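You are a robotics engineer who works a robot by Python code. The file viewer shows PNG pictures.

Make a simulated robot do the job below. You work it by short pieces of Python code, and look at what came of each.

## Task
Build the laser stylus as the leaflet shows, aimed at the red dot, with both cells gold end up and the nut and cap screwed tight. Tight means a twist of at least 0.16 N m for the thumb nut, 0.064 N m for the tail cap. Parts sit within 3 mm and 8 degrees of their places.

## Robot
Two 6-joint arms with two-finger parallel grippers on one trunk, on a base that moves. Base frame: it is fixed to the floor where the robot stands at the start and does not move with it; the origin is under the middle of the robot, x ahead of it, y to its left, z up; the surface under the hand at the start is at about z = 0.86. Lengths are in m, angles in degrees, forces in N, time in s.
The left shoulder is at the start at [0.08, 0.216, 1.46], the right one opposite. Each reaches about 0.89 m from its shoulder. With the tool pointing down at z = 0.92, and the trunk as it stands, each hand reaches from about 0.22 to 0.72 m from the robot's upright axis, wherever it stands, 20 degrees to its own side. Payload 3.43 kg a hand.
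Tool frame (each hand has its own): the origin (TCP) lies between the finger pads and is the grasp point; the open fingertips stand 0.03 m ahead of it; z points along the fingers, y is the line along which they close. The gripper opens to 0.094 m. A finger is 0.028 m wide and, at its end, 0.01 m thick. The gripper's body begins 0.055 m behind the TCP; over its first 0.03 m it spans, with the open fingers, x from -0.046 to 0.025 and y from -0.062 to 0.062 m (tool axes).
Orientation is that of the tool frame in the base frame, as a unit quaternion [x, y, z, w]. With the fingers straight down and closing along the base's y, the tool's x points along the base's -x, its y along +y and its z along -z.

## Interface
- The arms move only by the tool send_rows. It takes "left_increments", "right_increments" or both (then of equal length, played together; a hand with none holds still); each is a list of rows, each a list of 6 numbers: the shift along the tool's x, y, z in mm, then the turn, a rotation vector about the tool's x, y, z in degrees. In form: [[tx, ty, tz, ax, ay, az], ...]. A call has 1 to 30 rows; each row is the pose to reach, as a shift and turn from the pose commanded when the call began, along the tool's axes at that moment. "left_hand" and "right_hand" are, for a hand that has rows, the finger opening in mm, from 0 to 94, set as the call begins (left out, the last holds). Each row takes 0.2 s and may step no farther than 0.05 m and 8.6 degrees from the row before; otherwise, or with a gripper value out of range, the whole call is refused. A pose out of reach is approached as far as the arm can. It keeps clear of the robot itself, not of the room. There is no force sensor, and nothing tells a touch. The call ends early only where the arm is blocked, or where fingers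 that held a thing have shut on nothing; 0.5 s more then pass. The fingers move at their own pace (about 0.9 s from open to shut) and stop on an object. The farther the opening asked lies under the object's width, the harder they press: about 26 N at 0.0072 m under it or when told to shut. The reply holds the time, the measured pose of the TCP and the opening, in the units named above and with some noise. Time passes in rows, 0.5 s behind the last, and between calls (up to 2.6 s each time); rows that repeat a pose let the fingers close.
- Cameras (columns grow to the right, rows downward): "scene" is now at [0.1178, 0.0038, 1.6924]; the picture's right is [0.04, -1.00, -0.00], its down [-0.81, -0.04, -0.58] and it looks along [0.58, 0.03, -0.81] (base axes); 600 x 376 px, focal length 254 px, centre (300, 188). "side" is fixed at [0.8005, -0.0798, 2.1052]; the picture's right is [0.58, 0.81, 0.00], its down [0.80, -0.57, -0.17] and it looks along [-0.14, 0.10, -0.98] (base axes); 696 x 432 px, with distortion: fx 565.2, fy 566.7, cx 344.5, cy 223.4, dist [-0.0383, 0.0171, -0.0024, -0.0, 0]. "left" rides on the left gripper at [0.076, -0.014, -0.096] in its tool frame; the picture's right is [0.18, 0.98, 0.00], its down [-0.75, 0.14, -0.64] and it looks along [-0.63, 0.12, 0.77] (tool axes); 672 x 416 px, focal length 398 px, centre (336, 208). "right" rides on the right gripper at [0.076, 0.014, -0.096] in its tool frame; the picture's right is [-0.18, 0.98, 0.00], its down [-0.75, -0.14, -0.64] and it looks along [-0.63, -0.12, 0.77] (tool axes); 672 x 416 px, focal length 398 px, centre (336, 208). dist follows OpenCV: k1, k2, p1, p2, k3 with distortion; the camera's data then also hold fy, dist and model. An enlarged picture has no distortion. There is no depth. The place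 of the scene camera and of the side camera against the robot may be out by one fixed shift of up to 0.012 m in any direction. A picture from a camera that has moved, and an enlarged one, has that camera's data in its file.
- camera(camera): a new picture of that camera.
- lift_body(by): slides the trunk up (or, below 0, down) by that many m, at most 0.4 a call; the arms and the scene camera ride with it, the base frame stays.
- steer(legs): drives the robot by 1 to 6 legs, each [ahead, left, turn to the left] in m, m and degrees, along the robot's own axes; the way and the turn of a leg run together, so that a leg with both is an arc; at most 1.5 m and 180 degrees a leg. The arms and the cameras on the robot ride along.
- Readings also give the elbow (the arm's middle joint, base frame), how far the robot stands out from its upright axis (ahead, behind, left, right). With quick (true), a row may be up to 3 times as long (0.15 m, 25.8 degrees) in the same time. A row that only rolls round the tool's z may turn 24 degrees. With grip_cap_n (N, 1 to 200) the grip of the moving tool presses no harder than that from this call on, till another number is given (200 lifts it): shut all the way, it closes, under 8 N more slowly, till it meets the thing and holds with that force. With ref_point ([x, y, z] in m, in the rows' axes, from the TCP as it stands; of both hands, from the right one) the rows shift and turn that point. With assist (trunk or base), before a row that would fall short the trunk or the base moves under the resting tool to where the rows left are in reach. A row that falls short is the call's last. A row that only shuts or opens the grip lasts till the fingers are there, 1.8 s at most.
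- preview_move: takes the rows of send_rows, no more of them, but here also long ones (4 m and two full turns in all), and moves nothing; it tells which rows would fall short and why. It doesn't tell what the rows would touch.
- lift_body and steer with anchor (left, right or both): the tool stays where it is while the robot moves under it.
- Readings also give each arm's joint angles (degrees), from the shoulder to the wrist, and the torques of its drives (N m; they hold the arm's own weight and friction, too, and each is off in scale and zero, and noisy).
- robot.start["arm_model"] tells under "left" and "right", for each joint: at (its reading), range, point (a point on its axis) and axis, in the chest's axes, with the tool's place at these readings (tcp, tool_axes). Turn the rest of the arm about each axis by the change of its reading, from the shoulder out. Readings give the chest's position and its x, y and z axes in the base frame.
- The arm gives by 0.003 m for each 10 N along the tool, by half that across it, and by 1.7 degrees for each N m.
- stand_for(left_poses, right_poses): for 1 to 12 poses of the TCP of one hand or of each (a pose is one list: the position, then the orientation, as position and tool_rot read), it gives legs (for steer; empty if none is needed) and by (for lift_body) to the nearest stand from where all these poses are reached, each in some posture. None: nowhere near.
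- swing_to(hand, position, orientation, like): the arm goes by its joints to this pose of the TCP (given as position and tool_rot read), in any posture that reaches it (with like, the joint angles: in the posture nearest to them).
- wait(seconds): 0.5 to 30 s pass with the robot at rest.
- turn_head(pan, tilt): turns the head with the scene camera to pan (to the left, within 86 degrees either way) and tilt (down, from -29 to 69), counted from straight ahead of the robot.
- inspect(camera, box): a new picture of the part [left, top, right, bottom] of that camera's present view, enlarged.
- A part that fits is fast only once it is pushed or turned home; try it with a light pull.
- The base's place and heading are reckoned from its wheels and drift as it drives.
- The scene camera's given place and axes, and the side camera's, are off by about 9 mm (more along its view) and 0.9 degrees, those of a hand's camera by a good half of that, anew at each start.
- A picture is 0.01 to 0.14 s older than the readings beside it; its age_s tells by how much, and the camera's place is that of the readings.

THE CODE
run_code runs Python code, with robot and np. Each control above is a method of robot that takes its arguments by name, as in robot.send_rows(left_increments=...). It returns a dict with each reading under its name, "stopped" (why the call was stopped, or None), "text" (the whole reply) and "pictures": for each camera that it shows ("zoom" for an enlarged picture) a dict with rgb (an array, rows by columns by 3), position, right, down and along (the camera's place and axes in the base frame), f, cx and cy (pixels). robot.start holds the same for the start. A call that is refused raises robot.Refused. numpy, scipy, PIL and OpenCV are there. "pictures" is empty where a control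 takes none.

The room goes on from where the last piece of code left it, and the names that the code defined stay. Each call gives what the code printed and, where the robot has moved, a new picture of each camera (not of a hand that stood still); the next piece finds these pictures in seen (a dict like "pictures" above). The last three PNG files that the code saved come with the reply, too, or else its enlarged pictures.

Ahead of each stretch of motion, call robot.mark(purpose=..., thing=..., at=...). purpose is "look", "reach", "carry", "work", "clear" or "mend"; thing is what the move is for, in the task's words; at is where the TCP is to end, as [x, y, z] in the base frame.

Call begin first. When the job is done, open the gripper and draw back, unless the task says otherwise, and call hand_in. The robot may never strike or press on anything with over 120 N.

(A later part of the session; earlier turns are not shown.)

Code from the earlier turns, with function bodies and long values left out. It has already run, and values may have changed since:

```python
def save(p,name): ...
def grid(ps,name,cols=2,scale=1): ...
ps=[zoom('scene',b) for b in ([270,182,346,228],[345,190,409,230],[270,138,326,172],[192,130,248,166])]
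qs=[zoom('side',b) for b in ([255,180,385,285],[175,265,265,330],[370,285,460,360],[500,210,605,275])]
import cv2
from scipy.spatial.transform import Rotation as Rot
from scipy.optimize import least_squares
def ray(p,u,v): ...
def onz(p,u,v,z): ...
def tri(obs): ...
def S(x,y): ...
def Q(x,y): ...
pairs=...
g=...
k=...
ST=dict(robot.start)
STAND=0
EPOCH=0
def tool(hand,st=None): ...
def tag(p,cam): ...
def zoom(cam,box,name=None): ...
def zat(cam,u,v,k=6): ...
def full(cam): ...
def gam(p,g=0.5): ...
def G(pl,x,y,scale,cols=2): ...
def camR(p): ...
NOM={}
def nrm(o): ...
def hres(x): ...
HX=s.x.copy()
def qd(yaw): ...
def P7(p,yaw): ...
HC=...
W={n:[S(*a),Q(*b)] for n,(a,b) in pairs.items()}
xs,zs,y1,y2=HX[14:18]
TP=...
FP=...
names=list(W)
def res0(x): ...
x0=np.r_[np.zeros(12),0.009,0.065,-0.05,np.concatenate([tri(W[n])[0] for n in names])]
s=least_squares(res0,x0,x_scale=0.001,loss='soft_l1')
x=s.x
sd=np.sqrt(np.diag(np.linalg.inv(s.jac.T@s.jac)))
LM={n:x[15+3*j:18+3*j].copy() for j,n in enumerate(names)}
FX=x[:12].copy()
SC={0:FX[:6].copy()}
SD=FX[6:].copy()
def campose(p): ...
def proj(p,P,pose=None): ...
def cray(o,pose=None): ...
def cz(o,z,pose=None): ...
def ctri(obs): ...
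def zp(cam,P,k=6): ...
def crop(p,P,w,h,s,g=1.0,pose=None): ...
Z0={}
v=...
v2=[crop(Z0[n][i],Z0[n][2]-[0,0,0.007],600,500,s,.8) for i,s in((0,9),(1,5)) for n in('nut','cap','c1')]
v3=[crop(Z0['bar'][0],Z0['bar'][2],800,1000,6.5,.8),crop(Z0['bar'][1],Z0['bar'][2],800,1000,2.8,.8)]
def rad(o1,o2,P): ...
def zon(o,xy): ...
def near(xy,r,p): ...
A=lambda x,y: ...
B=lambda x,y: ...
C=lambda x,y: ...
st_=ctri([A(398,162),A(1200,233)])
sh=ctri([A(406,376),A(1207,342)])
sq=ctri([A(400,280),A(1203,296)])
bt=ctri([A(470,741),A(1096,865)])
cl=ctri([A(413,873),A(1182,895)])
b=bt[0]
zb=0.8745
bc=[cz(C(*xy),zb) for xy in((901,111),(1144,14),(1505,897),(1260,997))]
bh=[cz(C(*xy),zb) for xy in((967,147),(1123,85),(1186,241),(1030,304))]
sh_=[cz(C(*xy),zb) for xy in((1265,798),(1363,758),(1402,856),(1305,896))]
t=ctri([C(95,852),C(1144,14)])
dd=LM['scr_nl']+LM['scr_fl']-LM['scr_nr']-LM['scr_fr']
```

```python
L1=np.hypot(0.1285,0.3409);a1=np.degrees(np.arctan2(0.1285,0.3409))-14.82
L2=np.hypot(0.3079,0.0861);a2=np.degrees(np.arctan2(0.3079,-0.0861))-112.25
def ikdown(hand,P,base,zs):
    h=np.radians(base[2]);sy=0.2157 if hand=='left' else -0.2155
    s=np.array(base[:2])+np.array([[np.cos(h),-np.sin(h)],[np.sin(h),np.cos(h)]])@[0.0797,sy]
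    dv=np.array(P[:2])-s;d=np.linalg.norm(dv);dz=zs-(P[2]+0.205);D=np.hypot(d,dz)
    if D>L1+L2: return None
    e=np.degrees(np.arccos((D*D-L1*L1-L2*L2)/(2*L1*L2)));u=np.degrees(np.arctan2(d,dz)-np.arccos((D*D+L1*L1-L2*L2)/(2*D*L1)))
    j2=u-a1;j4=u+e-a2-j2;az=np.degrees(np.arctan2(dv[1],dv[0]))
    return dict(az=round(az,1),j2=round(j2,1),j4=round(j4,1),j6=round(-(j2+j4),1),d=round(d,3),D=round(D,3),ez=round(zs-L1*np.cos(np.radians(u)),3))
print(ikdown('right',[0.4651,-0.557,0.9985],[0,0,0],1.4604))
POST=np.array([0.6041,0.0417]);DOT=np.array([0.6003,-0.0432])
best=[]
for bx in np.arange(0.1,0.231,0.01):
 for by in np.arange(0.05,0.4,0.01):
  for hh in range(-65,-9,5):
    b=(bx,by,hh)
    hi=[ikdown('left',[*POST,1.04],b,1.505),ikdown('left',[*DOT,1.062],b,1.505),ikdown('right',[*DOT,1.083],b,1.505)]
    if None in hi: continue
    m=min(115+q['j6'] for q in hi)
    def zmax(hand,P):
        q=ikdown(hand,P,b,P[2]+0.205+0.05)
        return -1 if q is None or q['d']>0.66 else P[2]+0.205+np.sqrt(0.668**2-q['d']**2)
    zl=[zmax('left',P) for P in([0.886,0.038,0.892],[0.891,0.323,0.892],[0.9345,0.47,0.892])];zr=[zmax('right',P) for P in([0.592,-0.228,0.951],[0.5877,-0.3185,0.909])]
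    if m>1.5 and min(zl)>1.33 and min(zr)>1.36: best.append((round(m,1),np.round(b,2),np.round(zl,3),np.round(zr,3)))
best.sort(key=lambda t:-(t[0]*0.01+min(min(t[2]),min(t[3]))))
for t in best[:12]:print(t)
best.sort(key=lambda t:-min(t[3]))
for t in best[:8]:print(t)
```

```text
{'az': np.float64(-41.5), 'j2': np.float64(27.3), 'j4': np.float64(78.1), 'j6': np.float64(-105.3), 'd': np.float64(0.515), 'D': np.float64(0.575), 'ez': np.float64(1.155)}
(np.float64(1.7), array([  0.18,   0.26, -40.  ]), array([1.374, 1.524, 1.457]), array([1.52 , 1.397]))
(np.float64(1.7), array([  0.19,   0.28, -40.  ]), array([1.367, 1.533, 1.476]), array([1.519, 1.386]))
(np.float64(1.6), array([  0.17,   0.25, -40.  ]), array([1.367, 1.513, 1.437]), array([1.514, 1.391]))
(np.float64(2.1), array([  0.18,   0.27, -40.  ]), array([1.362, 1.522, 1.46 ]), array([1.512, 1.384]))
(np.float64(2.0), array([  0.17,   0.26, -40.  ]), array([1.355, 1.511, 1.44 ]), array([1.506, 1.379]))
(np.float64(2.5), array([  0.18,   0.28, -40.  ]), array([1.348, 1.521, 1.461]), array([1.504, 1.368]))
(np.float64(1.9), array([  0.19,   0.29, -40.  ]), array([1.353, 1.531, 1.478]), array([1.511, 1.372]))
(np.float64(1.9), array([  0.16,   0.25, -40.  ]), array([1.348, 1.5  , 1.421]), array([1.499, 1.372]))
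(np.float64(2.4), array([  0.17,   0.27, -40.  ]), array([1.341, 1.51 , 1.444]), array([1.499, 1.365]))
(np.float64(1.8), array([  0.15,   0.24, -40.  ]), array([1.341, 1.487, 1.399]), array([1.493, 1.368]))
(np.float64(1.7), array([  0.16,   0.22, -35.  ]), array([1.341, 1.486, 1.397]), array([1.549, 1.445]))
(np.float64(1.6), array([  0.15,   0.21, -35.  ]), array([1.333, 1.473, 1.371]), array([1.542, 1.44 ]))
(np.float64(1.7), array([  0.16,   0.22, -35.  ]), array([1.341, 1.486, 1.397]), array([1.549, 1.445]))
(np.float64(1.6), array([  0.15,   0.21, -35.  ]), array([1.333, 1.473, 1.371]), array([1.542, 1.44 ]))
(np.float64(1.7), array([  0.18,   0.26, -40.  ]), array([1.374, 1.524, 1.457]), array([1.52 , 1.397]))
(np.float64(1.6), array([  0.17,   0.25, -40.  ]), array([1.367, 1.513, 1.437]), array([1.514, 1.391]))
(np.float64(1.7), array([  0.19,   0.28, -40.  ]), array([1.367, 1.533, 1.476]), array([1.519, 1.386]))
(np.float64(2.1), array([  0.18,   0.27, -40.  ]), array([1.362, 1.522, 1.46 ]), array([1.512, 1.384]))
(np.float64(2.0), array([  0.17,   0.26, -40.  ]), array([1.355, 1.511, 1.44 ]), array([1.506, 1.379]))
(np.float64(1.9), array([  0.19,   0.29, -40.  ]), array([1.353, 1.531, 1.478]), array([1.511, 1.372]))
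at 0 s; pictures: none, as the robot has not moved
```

```python
LOG=[]
DW={0:(np.zeros(3),np.eye(3))}   # world <- odometry, per stand
def rawtool(hand,st=None):
    st=st or ST
    return np.array(st[hand+'_position'],float),Rot.from_quat(st[hand+'_tool_rot']).as_matrix()
def tool(hand,st=None):
    st=st or ST; t,R=rawtool(hand,st); a,B=DW[st.get('stand',0)]; return a+B@t,B@R
def yawof(R): return np.degrees(np.arctan2(-R[1,0],-R[0,0]))
def tiltof(R): return np.degrees(R[:2,2])
def upd(r,hands=('left',)):
    global EPOCH
    ST.update({k_:v_ for k_,v_ in r.items() if k_!='pictures'});ST['stand']=STAND;EPOCH+=1
    LOG.append({k_:v_ for k_,v_ in ST.items() if k_ not in('pictures','arm_model')})
    if r['stopped']: print('STOPPED',r['stopped'],r['text'])
    for hd in hands:
        t,R=tool(hd);print('t',ST['t'],hd,t,'yaw %.2f'%yawof(R),'tilt',tiltof(R).round(2),'w',ST[hd+'_gripper_width'],'q',ST[hd+'_joint angles'],'tau',ST[hd+'_joint torques'],'chest',ST['chest position'])
    return r
def mark(purpose,thing,at):
    a,B=DW[STAND];robot.mark(purpose=purpose,thing=thing,at=[float(x) for x in B.T@(np.array(at)-a)])
BAR_S=np.array([0.9199,0.0293]);BAR_DIR=-14.19
ub=np.array([np.cos(np.radians(BAR_DIR)),np.sin(np.radians(BAR_DIR))])
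gb=np.r_[BAR_S-0.037*ub,0.892]
mark('reach','blue arm of the stylus',gb)
r=robot.steer(legs=[[0.072,0.361,-45]]);STAND=1;DW[1]=DW[0];upd(r,('left','right'));print(r['text'])
```

```text
t 3.0 left [0.7281 0.0981 0.9989] yaw -44.31 tilt [-0.04 -0.11] w 0.0942 q [0.4, 14.8, 0.0, 97.4, 0.0, -112.2, -0.4] tau [-1.39, 13.19, 0.92, 7.36, 0.07, 0.01, 0.01] chest [0.2063, 0.3024, 1.4606]
t 3.0 right [ 0.1485 -0.4198  0.9992] yaw -44.41 tilt [-0.15 -0.06] w 0.094 q [41.5, 27.1, 0.0, 78.5, 0.0, -105.5, -41.5] tau [0.97, 16.69, 0.13, 6.77, -0.03, 0.09, 0.07] chest [0.2063, 0.3024, 1.4606]
t: 3.0
left_position: [0.7281, 0.0981, 0.9989]
left_tool_rot: [0.377, 0.926, -0.001, 0.0]
left_gripper_width: 0.0942
left_joint angles: [0.4, 14.8, 0.0, 97.4, 0.0, -112.2, -0.4]
left_joint torques: [-1.39, 13.19, 0.92, 7.36, 0.07, 0.01, 0.01]
left_elbow: [0.5044, 0.3119, 1.1183]
right_position: [0.1485, -0.4198, 0.9992]
right_tool_rot: [0.378, 0.926, -0.001, -0.001]
right_gripper_width: 0.094
right_joint angles: [41.5, 27.1, 0.0, 78.5, 0.0, -105.5, -41.5]
right_joint torques: [0.97, 16.69, 0.13, 6.77, -0.03, 0.09, 0.07]
right_elbow: [0.1262, -0.1048, 1.1533]
trunk travel left (down, up): [-0.791, 0.049]
robot x, y, heading: [0.204, 0.3031, -44.1]
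stands out: [0.563, 0.361, 0.34, 0.617]
chest position: [0.2063, 0.3024, 1.4606]
chest axes: [[0.7153, -0.6988, -0.0003], [0.6988, 0.7153, -0.001], [0.0009, 0.0005, 1.0]]
head pan, tilt: [2.6, 54.2]
at 3 s; pictures: scene, right, left, side
```

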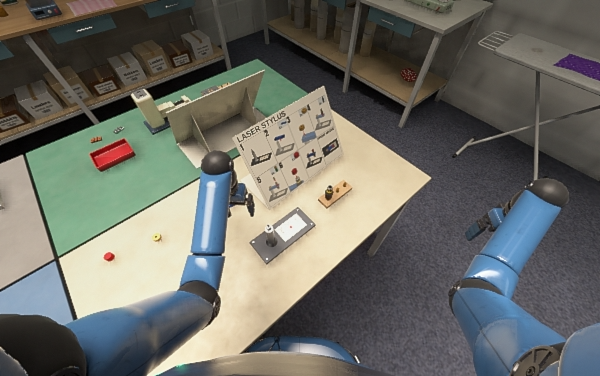

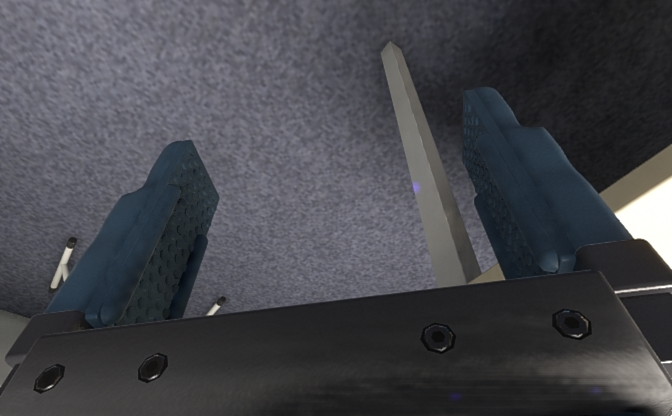

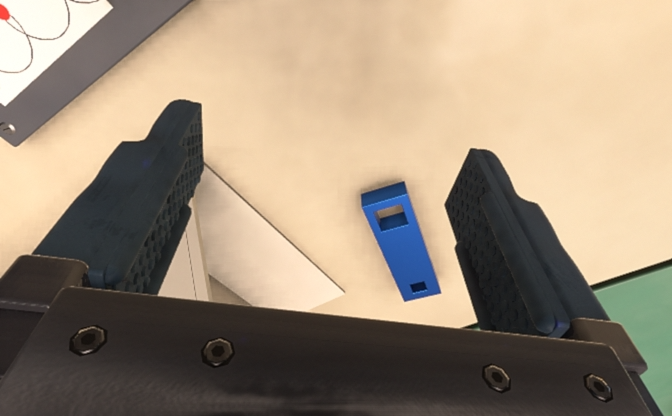

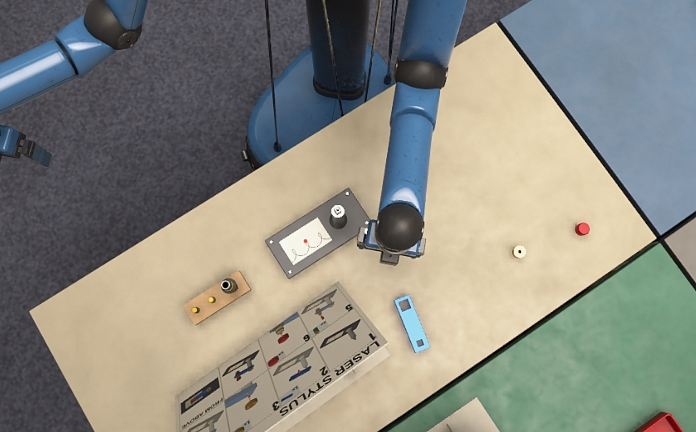

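```python
R0=camR(ps[0]);SCc=np.r_[R0.T@FX[:3],R0.T@FX[3:6]]
def campose(p):
    if 'pose' in p: return p['pose']
    if p['cam'] in HC:
        t,R=p['T'] if 'T' in p else tool(p['cam'],p['st']);return t+R@HC[p['cam']][0],R@HC[p['cam']][1]
    if p['cam']=='side': return p['position']+SD[:3],Rot.from_rotvec(SD[3:6]).as_matrix()@camR(p)
    a,B=DW[p['stand']];R=camR(p)
    return a+B@(p['position']+R@SCc[:3]),B@R@Rot.from_rotvec(SCc[3:]).as_matrix()
for hd in('left','right'):
    p=full(hd);t,R=tool(hd);print(R.T@(p['position']-t),np.degrees(Rot.from_matrix(R.T@camR(p)@NOM[hd][1].T).as_rotvec()))
s1=zp('scene',LM['dot']+[0,0.03,0.02],5);s1b=zp('scene',(LM['nut']+LM['cap'])/2);s1c=zp('scene',LM['c1'])
w=[crop(s1,[300,188],1000,700,2,.8),crop(s1b,[300,188],800,700,2,.8)]
grid(w,'a.png')
lb=zat('left',400,241,3.2);ld=zat('left',0,0,6);ls=zat('left',0,115,6)
w2=[crop(lb,[336,208],900,1000,2.4,.8),crop(ls,[150,208],900,1000,2.4,.8)]
grid(w2,'b.png')
```

```text
[ 0.0776 -0.0142 -0.0969] [0.0677 0.0437 0.1544]
[ 0.0757  0.014  -0.096 ] [-0.0247  0.0119 -0.1621]
at 3 s; pictures: a.png, b.png
```

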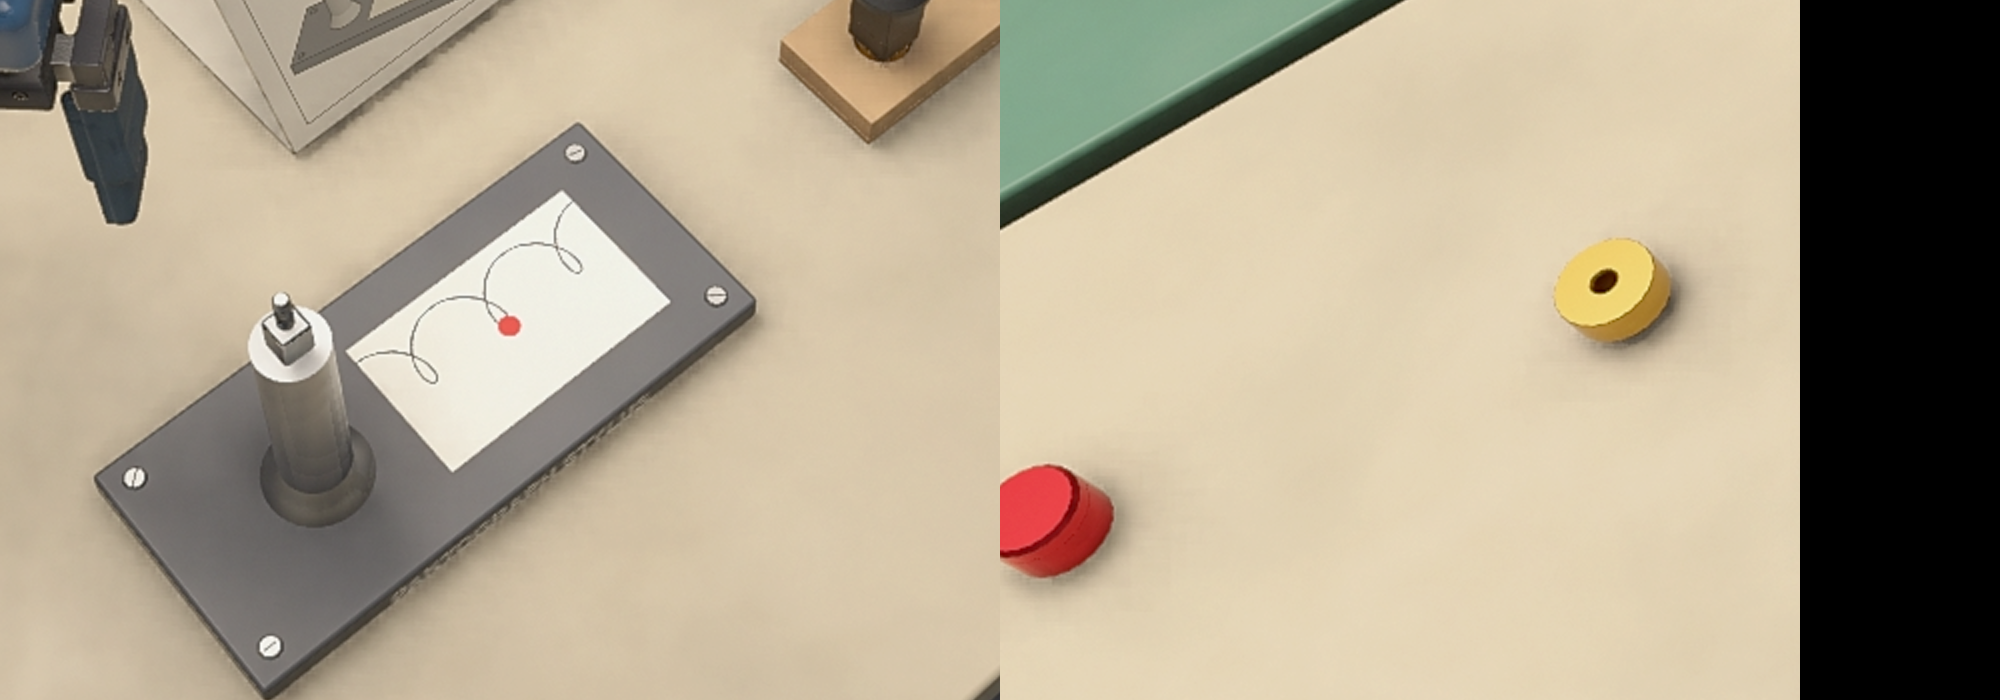

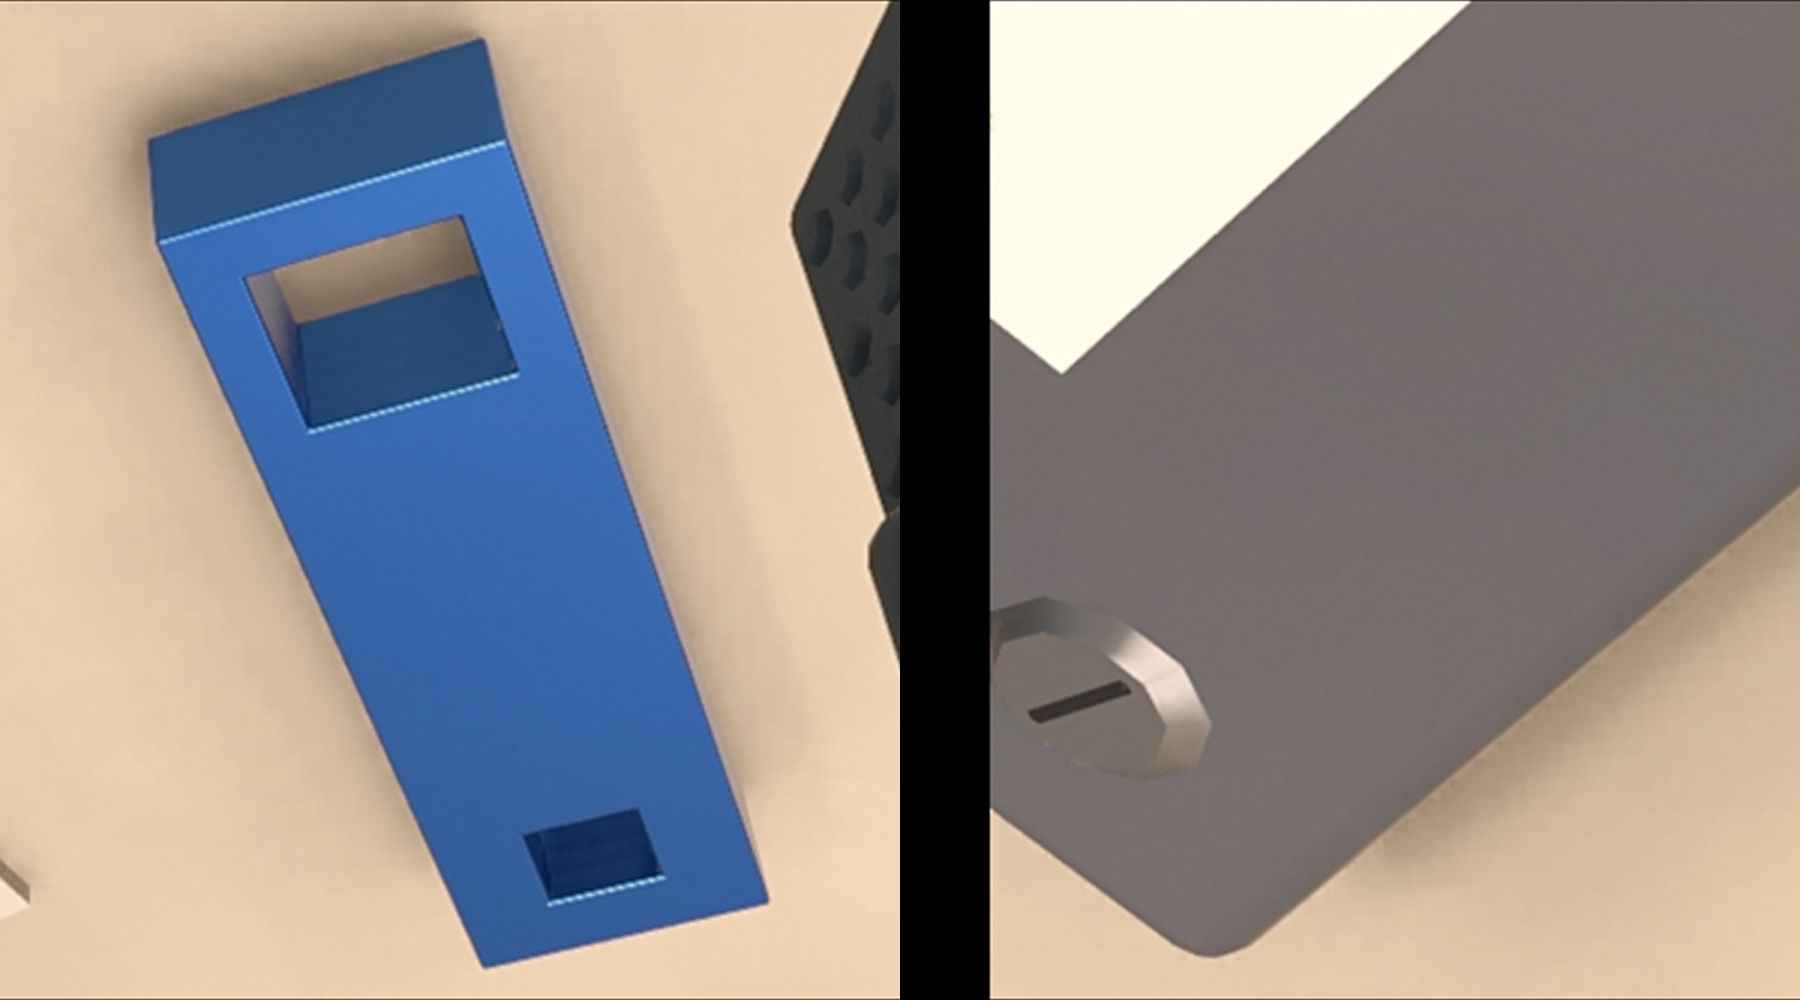

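```python
for pics in(robot.start['pictures'],{c:full(c) for c in('scene','left','right')}):
    Rs=camR(pics['scene'])
    for hd in('left','right'): print(hd,Rs.T@(pics[hd]['position']-pics['scene']['position']),np.degrees(Rot.from_matrix(Rs.T@camR(pics[hd])).as_rotvec()))
LM['stud']=np.array([0.6041,0.0417,0.9992]);LM['nut']=np.array([0.8914,0.3232,0.8734]);LM['cap']=np.array([0.9345,0.4703,0.8749])
LM['bar_nr'],LM['bar_nl'],LM['bar_fl'],LM['bar_fr']=bc
O1=[(n,G(w,*xy,1)) for n,xy in dict(dot=(509,326),scr_fl=(134,477),scr_nl=(270,646),scr_fr=(575.5,152.5),scr_nr=(716,295.5),stud=(281,300),pap_fl=(345,351),pap_nl=(452,472),pap_fr=(562,190),pap_nr=(671,301),nut=(1604,281)).items()]
O1+=[(n,G(w2,*xy,1)) for n,xy in dict(bar_nr=(158,243),bar_nl=(507,142),bar_fl=(770,902),bar_fr=(484,969),pap_fl=(1062,374),scr_fl=(1080,702)).items()]
def fitD(obs,stand,c0):
    def f(x):
        B=Rot.from_euler('z',x[2]).as_matrix();c=np.r_[c0,0];DW[stand]=(c-B@c+[x[0],x[1],0],B)
        return np.concatenate([(proj(o[0],LM[n])-o[1:])/o[0]['f']*np.linalg.norm(LM[n]-campose(o[0])[0])*1000 for n,o in obs])
    s=least_squares(f,np.zeros(3),x_scale=0.001,diff_step=None);print(s.x,f(s.x).round(1))
fitD(O1[-6:],1,[0.7,0.05]);fitD(O1[:-6],1,[0.7,0.05])
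```

```text
left [-0.1853  0.0814  0.678 ] [ -7.5972  -6.2899 173.3141]
right [0.5573 0.1504 0.6296] [ -12.0677    6.0329 -169.0825]
left [-0.1863  0.0813  0.6767] [ -7.3407  -6.2784 173.355 ]
right [0.5577 0.15   0.6287] [ -12.172     6.1068 -169.0865]
[ 0.0283  0.0681 -0.4723] [-37.8  10.5 -45.4   0.8   3.3 -18.    8.8  -9.7  23.5  34.5  42.5 -59.6]
[-0.011  -0.0167 -0.0254] [ 0.2 -0.   0.4  0.2 -0.4 -0.  -0.  -0.   0.  -0.2 -0.5 -0.1  0.1  0.2 -0.1 -0.1 -0.1  0.  -0.5  0.   0.9  0.3]
at 3 s; pictures: none, as the robot has not moved
```

```python
O1[-2]=('pap_fr',O1[-2][1]);O1[-1]=('scr_fr',O1[-1][1])
fitD(O1[-6:],1,[0.7,0.05]);fitD(O1,1,[0.7,0.05])
print(tool('left')[0],yawof(tool('left')[1]))
def basepose():
    a,B=DW[STAND];c=a+B@np.array(ST['chest position']);x=B@np.array(ST['chest axes'][0]);return [c[0],c[1],np.degrees(np.arctan2(x[1],x[0]))]
print(basepose())
for P,zs_ in(([*gb[:2],0.99],1.46),(gb,1.39),(gb,1.37),([*POST,1.04],1.509),([0.891,0.323,0.892],1.509),([0.9345,0.47,0.892],1.509)): print(ikdown('left',P,basepose(),zs_))
from scipy.spatial.transform import Slerp
def mkrows(t0,R0,wps,vmax=0.04,amax=7.5,blend=0.03,nmin=2,ease=True):
    # wps: list of (pos,R); rounded corners, eased speed
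    Ps=[np.array(t0)]+[np.array(w_[0],float) for w_ in wps];Rs=Rot.from_matrix([R0]+[w_[1] for w_ in wps])
    seg=[max(np.linalg.norm(Ps[i+1]-Ps[i])/vmax,np.degrees((Rs[i].inv()*Rs[i+1]).magnitude())/amax,1e-6) for i in range(len(wps))]
    s=np.r_[0,np.cumsum(seg)];Ps=np.array(Ps);sl=Slerp(s,Rs)
    lin=lambda u:np.array([np.interp(u,s,Ps[:,j]) for j in range(3)])
    def pos(u):
        for i in range(1,len(s)-1):
            b=min(blend/vmax,seg[i-1]/2,seg[i]/2)
            if abs(u-s[i])<b:
                a=(u-s[i]+b)/(2*b);return (1-a)**2*lin(s[i]-b)+2*a*(1-a)*Ps[i]+a*a*lin(s[i]+b)
        return lin(u)
    n=nmin
    while True:
        wt=np.array([min(1,0.4*(i+1),0.33*(n-i)) if ease else 1 for i in range(n)])
        if wt.sum()>=s[-1]-1e-9:break
        n+=1
    us=np.minimum(np.cumsum(wt)/wt.sum()*s[-1],s[-1])
    return [[float(x) for x in np.r_[1000*R0.T@(pos(u)-t0),np.degrees((Rs[0].inv()*sl(u)).as_rotvec())].round(3)] for u in us]
def RD(yaw): return qd(yaw).as_matrix()
def go(hand,wps,opening=None,preview=False,frm=None,cap=None,**kw):
    t,R=frm or tool(hand);rows=mkrows(t,R,wps,**kw)
    a={hand+'_increments':rows}
    if preview: print(len(rows),robot.preview_move(**a)['text']);return
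    if opening is not None:a[hand+'_hand']=opening
    if cap is not None:a['grip_cap_n']=cap
    return upd(robot.send_rows(**a),(hand,))
go('left',[([*gb[:2],0.99],RD(BAR_DIR-180))],preview=True)
```

```text
[-0.0082 -0.016  -0.0252] [ 0.3  0.2  0.5 -0.   0.4  0.7  0.5  0.5 -0.4  0.2 -0.9 -0. ]
[-0.0099 -0.0164 -0.0222] [ 1.1  0.9  1.   0.7  0.1  0.7  1.1  0.9  1.   0.9  0.2  0.6  0.9  1.   0.6  0.7  1.   0.9  0.5  1.1  2.  -0.3  1.3  1.2  1.4  1.1  0.9  1.8  1.   1.5  1.9
  1.   1.2  0.8]
[0.7192 0.081  0.9989] -45.57569433544633
[np.float64(0.20208784505883887), np.float64(0.2968390362090825), np.float64(-45.60205315754413)]
{'az': np.float64(-36.7), 'j2': np.float64(42.0), 'j4': np.float64(50.9), 'j6': np.float64(-93.0), 'd': np.float64(0.589), 'D': np.float64(0.646), 'ez': np.float64(1.215)}
{'az': np.float64(-36.7), 'j2': np.float64(42.9), 'j4': np.float64(44.3), 'j6': np.float64(-87.2), 'd': np.float64(0.589), 'D': np.float64(0.658), 'ez': np.float64(1.15)}
{'az': np.float64(-36.7), 'j2': np.float64(42.2), 'j4': np.float64(49.2), 'j6': np.float64(-91.4), 'd': np.float64(0.589), 'D': np.float64(0.649), 'ez': np.float64(1.126)}
{'az': np.float64(-61.2), 'j2': np.float64(8.7), 'j4': np.float64(104.0), 'j6': np.float64(-112.7), 'd': np.float64(0.398), 'D': np.float64(0.478), 'ez': np.float64(1.156)}
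{'az': np.float64(-8.1), 'j2': np.float64(23.5), 'j4': np.float64(56.0), 'j6': np.float64(-79.5), 'd': np.float64(0.484), 'D': np.float64(0.635), 'ez': np.float64(1.191)}
{'az': np.float64(8.6), 'j2': np.float64(35.4), 'j4': np.float64(35.7), 'j6': np.float64(-71.1), 'd': np.float64(0.529), 'D': np.float64(0.67), 'ez': np.float64(1.235)}
22 every row is in reach
at 3 s; pictures: scene, side
```

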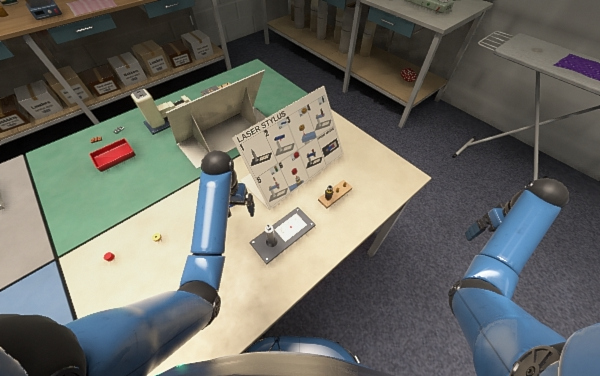

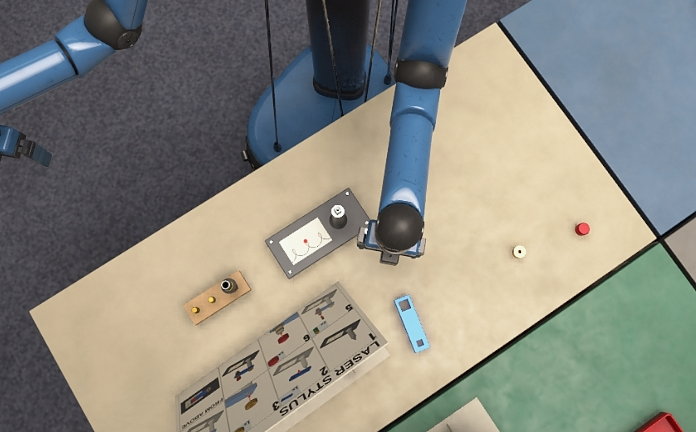

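```python
fitD(O1[-6:],1,[0.7,0.05])
CMD={}
def sync(hand):
    t,R=tool(hand);CMD[hand]=(t,RD(yawof(R)))
sync('left');sync('right')
def go(hand,wps,opening=None,preview=False,cap=None,**kw):
    t,R=CMD[hand];rows=mkrows(t,R,wps,**kw)
    a={hand+'_increments':rows}
    if preview: print(len(rows),robot.preview_move(**a)['text']);return
    if opening is not None:a[hand+'_hand']=opening
    if cap is not None:a['grip_cap_n']=cap
    r=upd(robot.send_rows(**a),(hand,));CMD[hand]=(np.array(wps[-1][0],float),wps[-1][1])
    print(len(rows),'rows; reading - command mm',(1000*(tool(hand)[0]-CMD[hand][0])).round(1));return r
def lift(by,hands=('left',)):
    z0=ST['trunk travel left (down, up)'][1];r=upd(robot.lift_body(by=by),hands);dz=z0-ST['trunk travel left (down, up)'][1]
    for hd in CMD:CMD[hd]=(CMD[hd][0]+[0,0,dz],CMD[hd][1])
    print('dz',dz,ST['trunk travel left (down, up)'])
mark('reach','blue arm of the stylus',gb)
r=go('left',[([*gb[:2],0.99],RD(BAR_DIR-180))],opening=56)
if not r['stopped']: lift(-0.065)
```

```text
[-0.0082 -0.016  -0.0252] [ 0.3  0.2  0.5 -0.   0.4  0.7  0.5  0.5 -0.4  0.2 -0.9 -0. ]
t 7.9 left [0.8828 0.0375 0.9913] yaw 165.70 tilt [0. 0.] w 0.0559 q [8.8, 41.7, 0.0, 51.9, -0.1, -93.5, -157.4] tau [-1.42, 21.47, 1.04, 7.23, -0.02, 0.09, 0.07] chest [0.2044, 0.3013, 1.4599]
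22 rows; reading - command mm [-1.2 -0.9  1.3]
t 9.2 left [0.8838 0.0376 0.9268] yaw 165.81 tilt [0. 0.] w 0.0559 q [8.8, 41.7, 0.0, 51.9, -0.1, -93.4, -157.3] tau [-1.47, 21.2, 1.18, 7.67, -0.01, 0.05, 0.08] chest [0.2044, 0.3017, 1.395]
dz -0.065 [-0.726, 0.114]
at 9 s; pictures: scene, right, left, side
```

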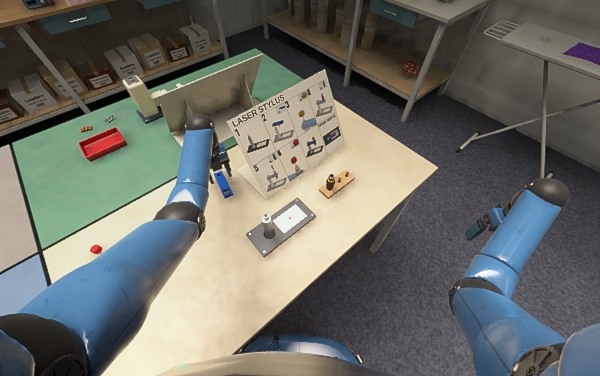

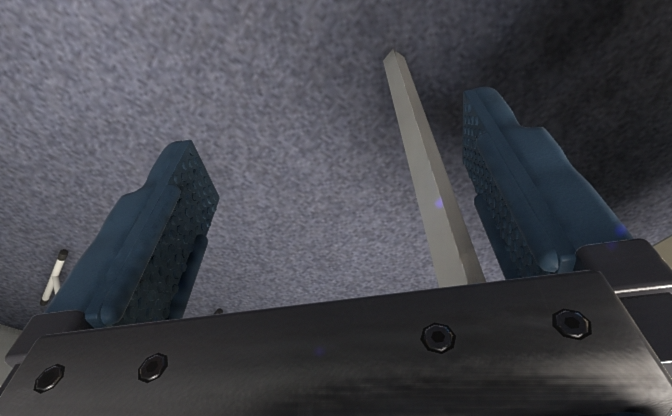

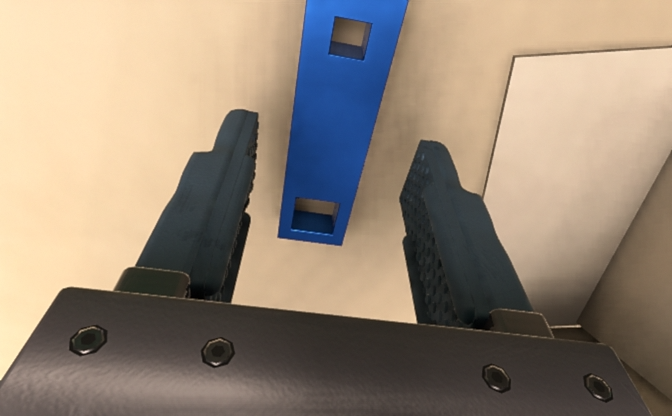

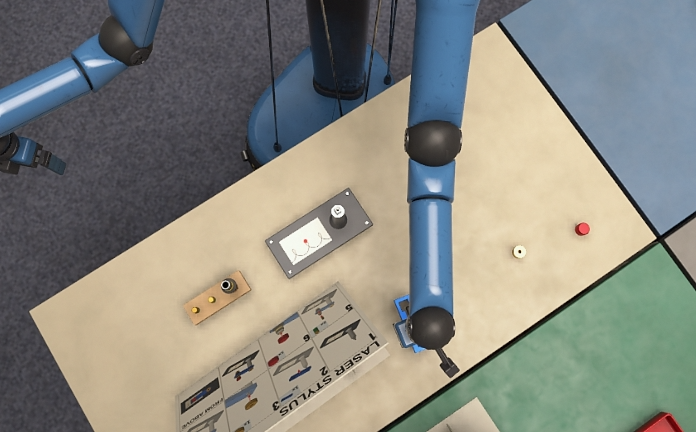

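```python
from scipy.ndimage import map_coordinates,gaussian_filter
def tf(p):  # same picture, posed in its hand's tool frame
    q=dict(p);q['pose']=HC[p['cam']];return q
def zt(hand,P,k=6):
    c,R=HC[hand];q=(np.asarray(P)-c)@R;return tf(zat(hand,336+398.1*q[0]/q[2],208+398.1*q[1]/q[2],k))
def seg(a,b,n=15,m=0.1):
    s=np.linspace(m,1-m,n)[:,None];return np.array(a)*(1-s)+np.array(b)*s
def circ(c,r,a0=0,a1=360,n=40,R=None):
    a=np.radians(np.linspace(a0,a1,n));P=np.c_[r*np.cos(a),r*np.sin(a),0*a]
    return np.array(c)+(P if R is None else P@R.T)
def smooth(p):
    if '_s' not in p or p['_s'].shape!=p['rgb'].shape: p['_s']=gaussian_filter(np.sqrt(p['rgb'].astype(float)/255)*255,(0.9,0.9,0))
    return p['_s']
def findedges(p,uv,rng,thr=2.0):
    tg=np.gradient(uv,axis=0);tg/=np.linalg.norm(tg,axis=1)[:,None]+1e-12;nm=np.c_[-tg[:,1],tg[:,0]]
    s=np.arange(-rng-1,rng+1.01,0.25);pts=uv[:,None]+nm[:,None]*s[None,:,None];H,Wd=p['rgb'].shape[:2]
    ok=(pts[...,0].min(1)>2)&(pts[...,0].max(1)<Wd-2)&(pts[...,1].min(1)>2)&(pts[...,1].max(1)<H-2)
    im=smooth(p);pr=np.stack([map_coordinates(im[...,c],[pts[...,1]-.5,pts[...,0]-.5],order=1,mode='nearest') for c in range(3)],-1)
    gr=np.linalg.norm(gaussian_filter(pr,(0,2,0),order=(0,1,0)),axis=-1)*4
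    i=(gr*np.exp(-0.5*(s/(1.2*rng))**2)).argmax(1)
    for _ in range(4):
        j=np.arange(len(i));ic=np.clip(i,1,len(s)-2);i=ic+np.stack([gr[j,ic-1],gr[j,ic],gr[j,ic+1]],1).argmax(1)-1
    ok&=(i>2)&(i<len(s)-3)&(gr[np.arange(len(i)),i]>thr)
    return uv+nm*s[i][:,None],nm,ok
def efit(model,x0,pics,sig,rngs=(12,6,3,2),name=None,sc=1.4,g=0.7,cols=2,thr=2.0,quiet=False):
    x0=np.array(x0,float);sig=np.array(sig,float);z=np.zeros(len(x0))
    for rng in rngs:
        M=[]
        for p in pics: M.append([findedges(p,proj(p,c),rng,thr) for c in model(x0+z*sig,p)])
        def f(z):
            o=[z*0.7]
            for p,m in zip(pics,M):
                for c,(e,nm,ok) in zip(model(x0+z*sig,p),m): o.append((((proj(p,c)-e)*nm).sum(1))[ok])
            return np.concatenate(o)
        s=least_squares(f,z,loss='cauchy',f_scale=max(0.7,rng/4));z=s.x
    x=x0+z*sig;res=s.fun[len(z):];sd=np.sqrt(np.diag(np.linalg.pinv(s.jac.T@s.jac)))*sig*0.7
    if not quiet: print('n',len(res),'mad px %.2f'%np.median(abs(res)),'\n x*1000',(x*1000).round(2),'\n sd',(sd*1000).round(2))
    if name:
        ims=[]
        for p,m in zip(pics,M):
            im=cv2.resize(gam(p,g),None,fx=sc,fy=sc,interpolation=cv2.INTER_CUBIC)
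            for c,(e,nm,ok) in zip(model(x,p),m):
                for q,o in zip(proj(p,c),ok):
                    if abs(q).max()<5000: cv2.circle(im,tuple(int(t) for t in (q*sc-.5)*16),18,(0,255,0) if o else(255,0,255),-1,cv2.LINE_AA,4)
            ims.append(im)
        grid(ims,name,cols)
    return x
def rect(x0,x1,y0,y1,z,n=15):
    P=[(x0,y0,z),(x1,y0,z),(x1,y1,z),(x0,y1,z)];return [seg(P[i],P[(i+1)%4],n) for i in range(4)]
def barmodel(x,p):  # tool frame; origin small hole's top centre; z down
    R=Rot.from_rotvec(x[3:6]).as_matrix();a,b,wd,e,th=x[6:11]
    cs=rect(-a,a,-a,a,0)+rect(-.085-b,-.085+b,-b,b,0)+[seg((-.104,s_*wd,0),(.015,s_*wd,0),50,.02) for s_ in(-1,1)]+[seg((e,-wd,0),(e,wd,0))]
    cs+=[seg((-a,-a*.5,th),(-a,a*.9,th)),seg((-.085-b,-b*.7,th),(-.085-b,b*.9,th))]
    return [x[:3]+c@R.T for c in cs]
t,R=tool('left');h0=R.T@(np.r_[BAR_S,0.8745]-t);print(h0)
pb=[zt('left',h0,5),zt('left',h0-[0.09,0,0],5)]
xb=efit(barmodel,np.r_[h0,0,0,0,.0065,.0106,.017,-.104,.016],pb,[.005]*3+[.002,.002,.02]+[.001,.001,.001,.001,.002],rngs=(25,12,6,3),name='a.png')
fz=[zt('left',[0,-0.0285,0.03],4.5),zt('left',[0,0.0285,0.03],4.5)];grid([gam(p,.6) for p in fz],'b.png',2,1.4)
```

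```text
[ 0.037  -0.0008  0.0523]
n 222 mad px 0.33 
 x*1000 [  36.8    -1.26   50.31   -1.89   12.95   -3.9     6.56   10.65   16.73 -102.9    15.36] 
 sd [0.06 0.02 0.22 2.29 1.8  0.33 0.01 0.02 0.03 0.05 0.08]
at 9 s; pictures: a.png, b.png
```

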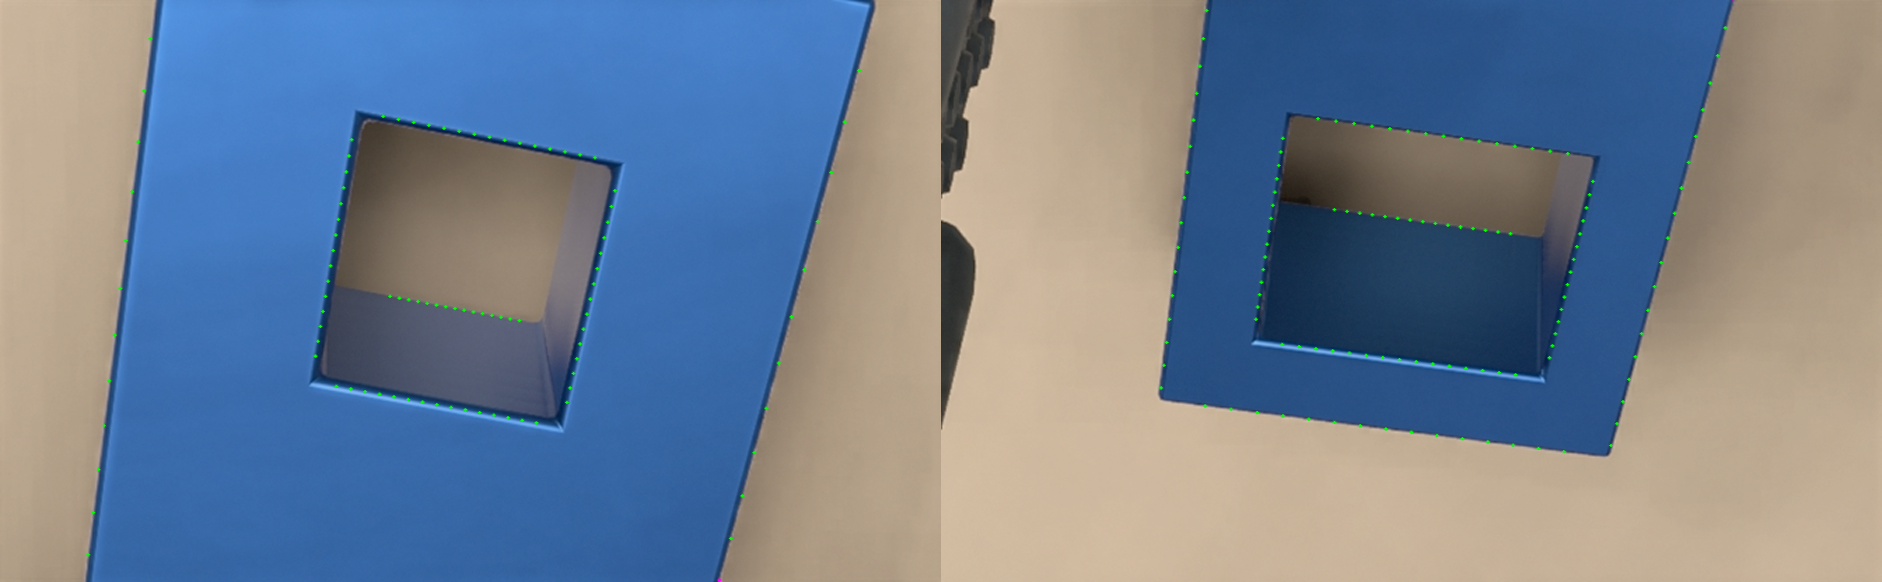

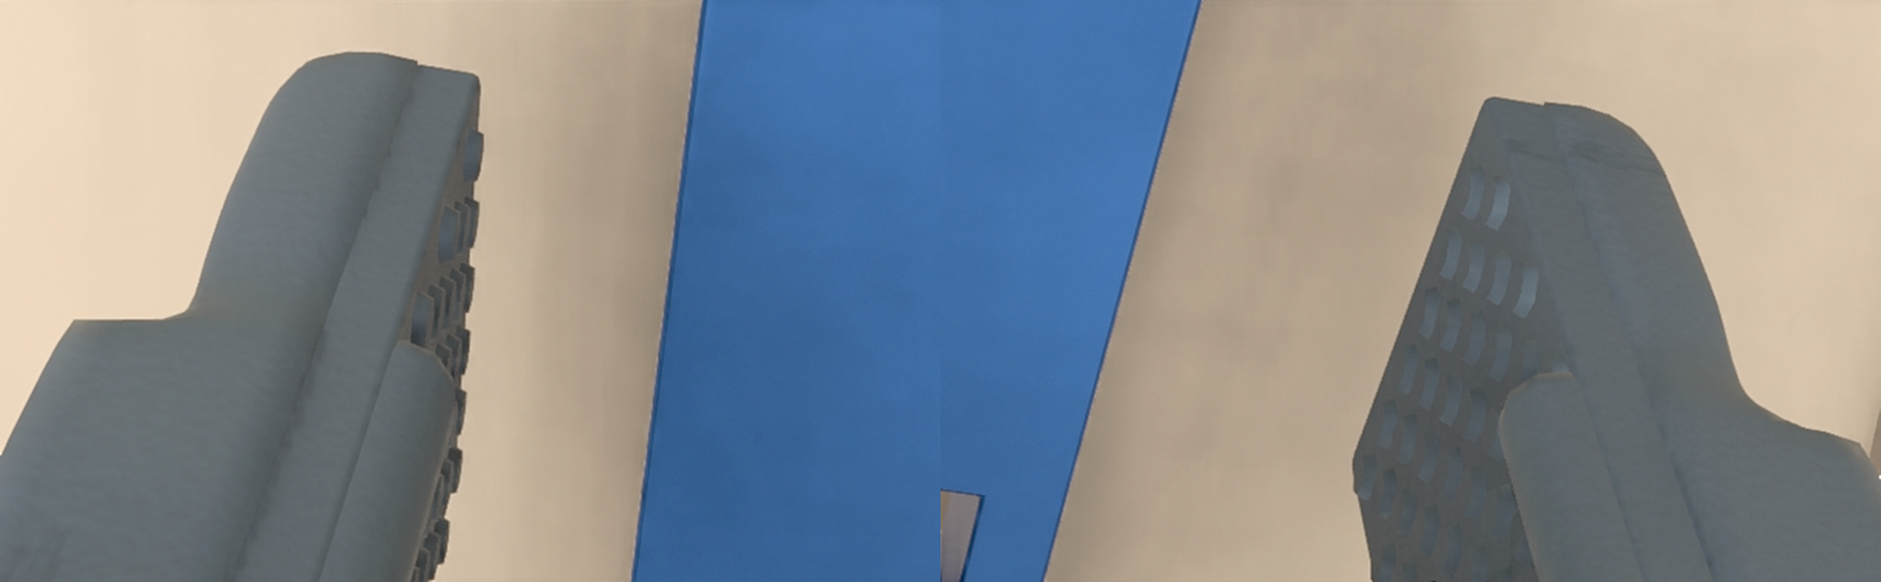

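```python
def rel(hand,d,rz=0,rv=None):
    t,R=CMD[hand];return (t+R@np.array(d,float),R@Rot.from_rotvec(rv if rv is not None else [0,0,np.radians(rz)]).as_matrix())
def grip(hand,opening,cap=None,n=1):
    a={hand+'_increments':[[0]*6]*n,hand+'_hand':opening}
    if cap is not None:a['grip_cap_n']=cap
    return upd(robot.send_rows(**a),(hand,))
BARHOV=dict(small=[G(pb,*xy,1.4) for xy in((355,110),(625,162),(564,432),(309,384))],big=[G(pb,*xy,1.4) for xy in((1287,112),(1601,155),(1545,383),(1251,344))])
FZ=[G(fz,*xy,1.4) for xy in((479,74),(1488,95),(1351,461),(418,64),(1543,104))]
for o in FZ: print(cz(o,0.03))
go('left',[rel('left',[0,-0.0011,0.0335],-0.22)],vmax=0.02)
grip('left',0)
pb2=[zt('left',[0.037,0,0.017],5),zt('left',[-0.05,0,0.017],4.5)]
x0=xb.copy();x0[1]=0;x0[2]=0.017;x0[5]=0
xb2=efit(barmodel,x0,pb2,[.005]*3+[.002,.01,.02]+[.0001]*5,rngs=(25,12,6,3),name='a.png')
```

```text
[ 0.0137 -0.0288  0.03  ]
[0.0137 0.0288 0.03  ]
[-0.0134  0.0286  0.03  ]
[ 0.0137 -0.0321  0.03  ]
[0.0137 0.0321 0.03  ]
t 10.5 left [0.884  0.0391 0.8932] yaw 165.81 tilt [0. 0.] w 0.0559 q [8.9, 42.6, 0.0, 44.1, -0.1, -86.7, -157.4] tau [-1.67, 21.23, 0.99, 7.13, -0.02, 0.08, 0.05] chest [0.2044, 0.3016, 1.395]
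4 rows; reading - command mm [-0.3 -0.4  1.7]
t 11.7 left [0.8842 0.0388 0.8932] yaw 165.92 tilt [0.02 0.11] w 0.0335 q [8.9, 42.8, 0.0, 43.7, -0.1, -86.5, -157.0] tau [-1.47, 20.77, 1.05, 7.76, 0.03, 0.09, 0.05] chest [0.2043, 0.3017, 1.395]
n 207 mad px 0.16 
 x*1000 [  36.66   -0.25   16.44   -5.81   14.42   -0.82    6.43   10.66   16.74 -102.99   15.33] 
 sd [0.05 0.02 0.13 1.91 1.03 0.25 0.01 0.01 0.02 0.04 0.04]
at 12 s; pictures: scene, left, side, a.png
```

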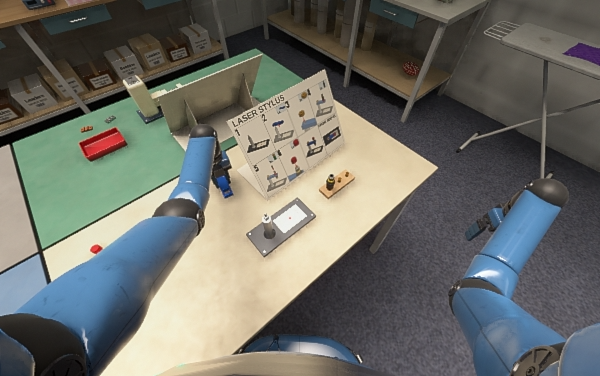

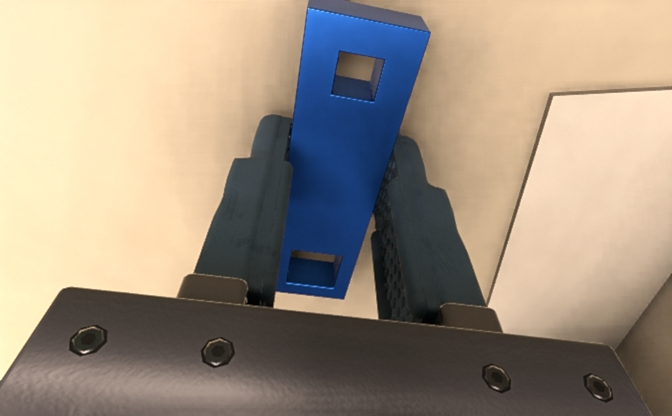

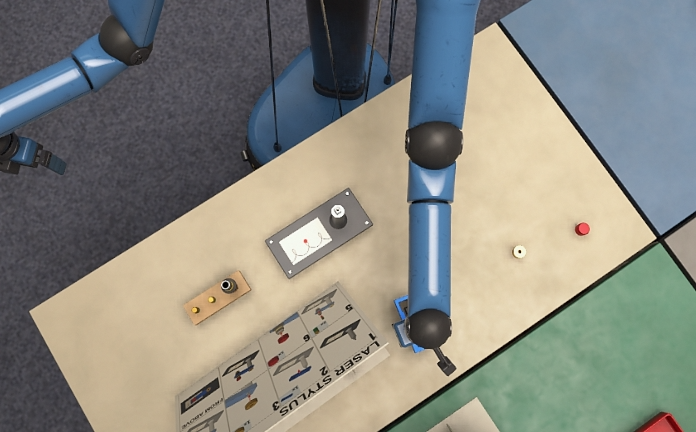

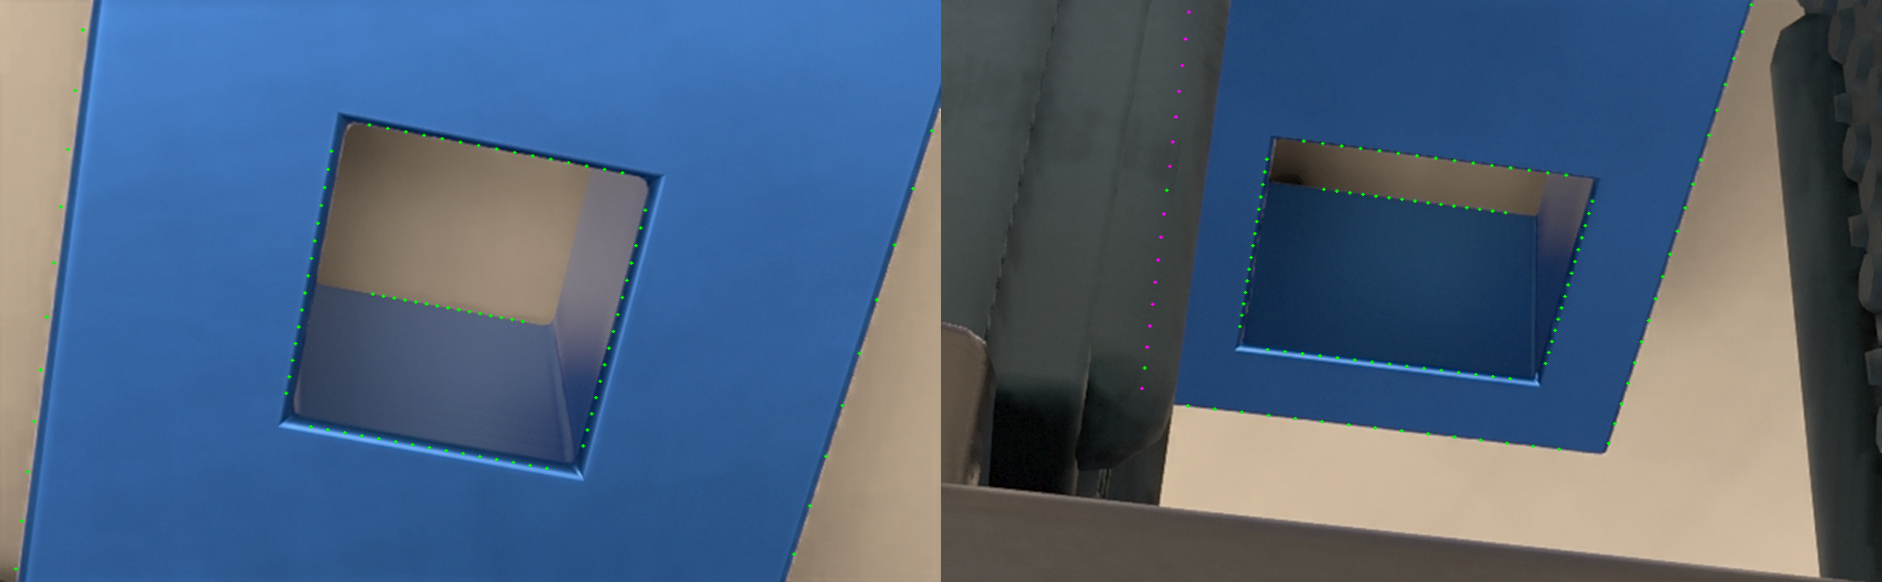

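```python
BARGR=dict(small=[G(pb2,*xy,1.4) for xy in((337,112),(667,174),(584,481),(276,427))],big=[G(pb2,*xy,1.4) for xy in((1271,136),(1602,177),(1540,386),(1234,350))])
def fitbar(ob,x0,fix=None):
    sg=np.array([(1,-1),(1,1),(-1,1),(-1,-1)])
    def f(x):
        R=Rot.from_rotvec(x[3:6]).as_matrix();o=[]
        for key,c,a in(('small',0,x[6]),('big',-.085,x[7])):
            for s_,q in zip(sg,ob[key]): o+=list(proj(q[0],x[:3]+R@[c+s_[0]*a,s_[1]*a,0])-q[1:])
        if fix is not None:o+=list((x[6:8]-fix)/1e-5)
        return np.array(o)
    s=least_squares(f,x0,x_scale=0.001);print((s.x*1000).round(2),'sd',(np.sqrt(np.diag(np.linalg.inv(s.jac.T@s.jac)))*700).round(2),s.fun.round(1));return s.x
xa=fitbar(BARHOV,xb[:8]);xg=fitbar(BARGR,xb2[:8])
PDIR=87.42;up_=np.array([np.cos(np.radians(PDIR)),np.sin(np.radians(PDIR))])
pl=np.r_[POST-0.0367*up_,0.969+0.033]
mark('carry','blue arm onto the post',pl)
lift(0.112)
go('left',[([0.80,0.07,1.03],RD(-165)),([0.68,0.04,1.04],RD(-120)),([*pl[:2],1.04],RD(PDIR-180))],preview=True)
```

```text
[35.92 -0.96 53.13  0.27 -9.05 -1.95  6.78 10.81] sd [0.21 0.07 0.72 4.61 5.65 0.7  0.03 0.03] [ 0.6 -0.7 -0.4 -0.1 -0.6  0.   0.4  0.9 -0.5 -0.3 -0.1  0.5  0.3 -0.4  0.2  0.1]
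[36.06  0.13 18.01  2.52  1.1   2.43  6.79 10.81] sd [0.21 0.07 0.55 3.62 4.25 0.7  0.03 0.03] [ 0.1 -0.7 -0.6 -0.3 -0.1  0.5  1.   0.6 -0.8 -0.2 -0.5  0.3  0.6 -0.4  0.3  0.1]
t 13.6 left [0.8832 0.038  1.0036] yaw 165.92 tilt [0.02 0.11] w 0.0335 q [8.8, 42.7, 0.0, 44.0, -0.1, -86.6, -157.0] tau [-1.31, 21.7, 0.93, 8.24, -0.02, -0.08, 0.02] chest [0.2064, 0.3012, 1.5064]
dz 0.112 [-0.838, 0.002]
16 every row is in reach
at 14 s; pictures: scene, right, left, side
```

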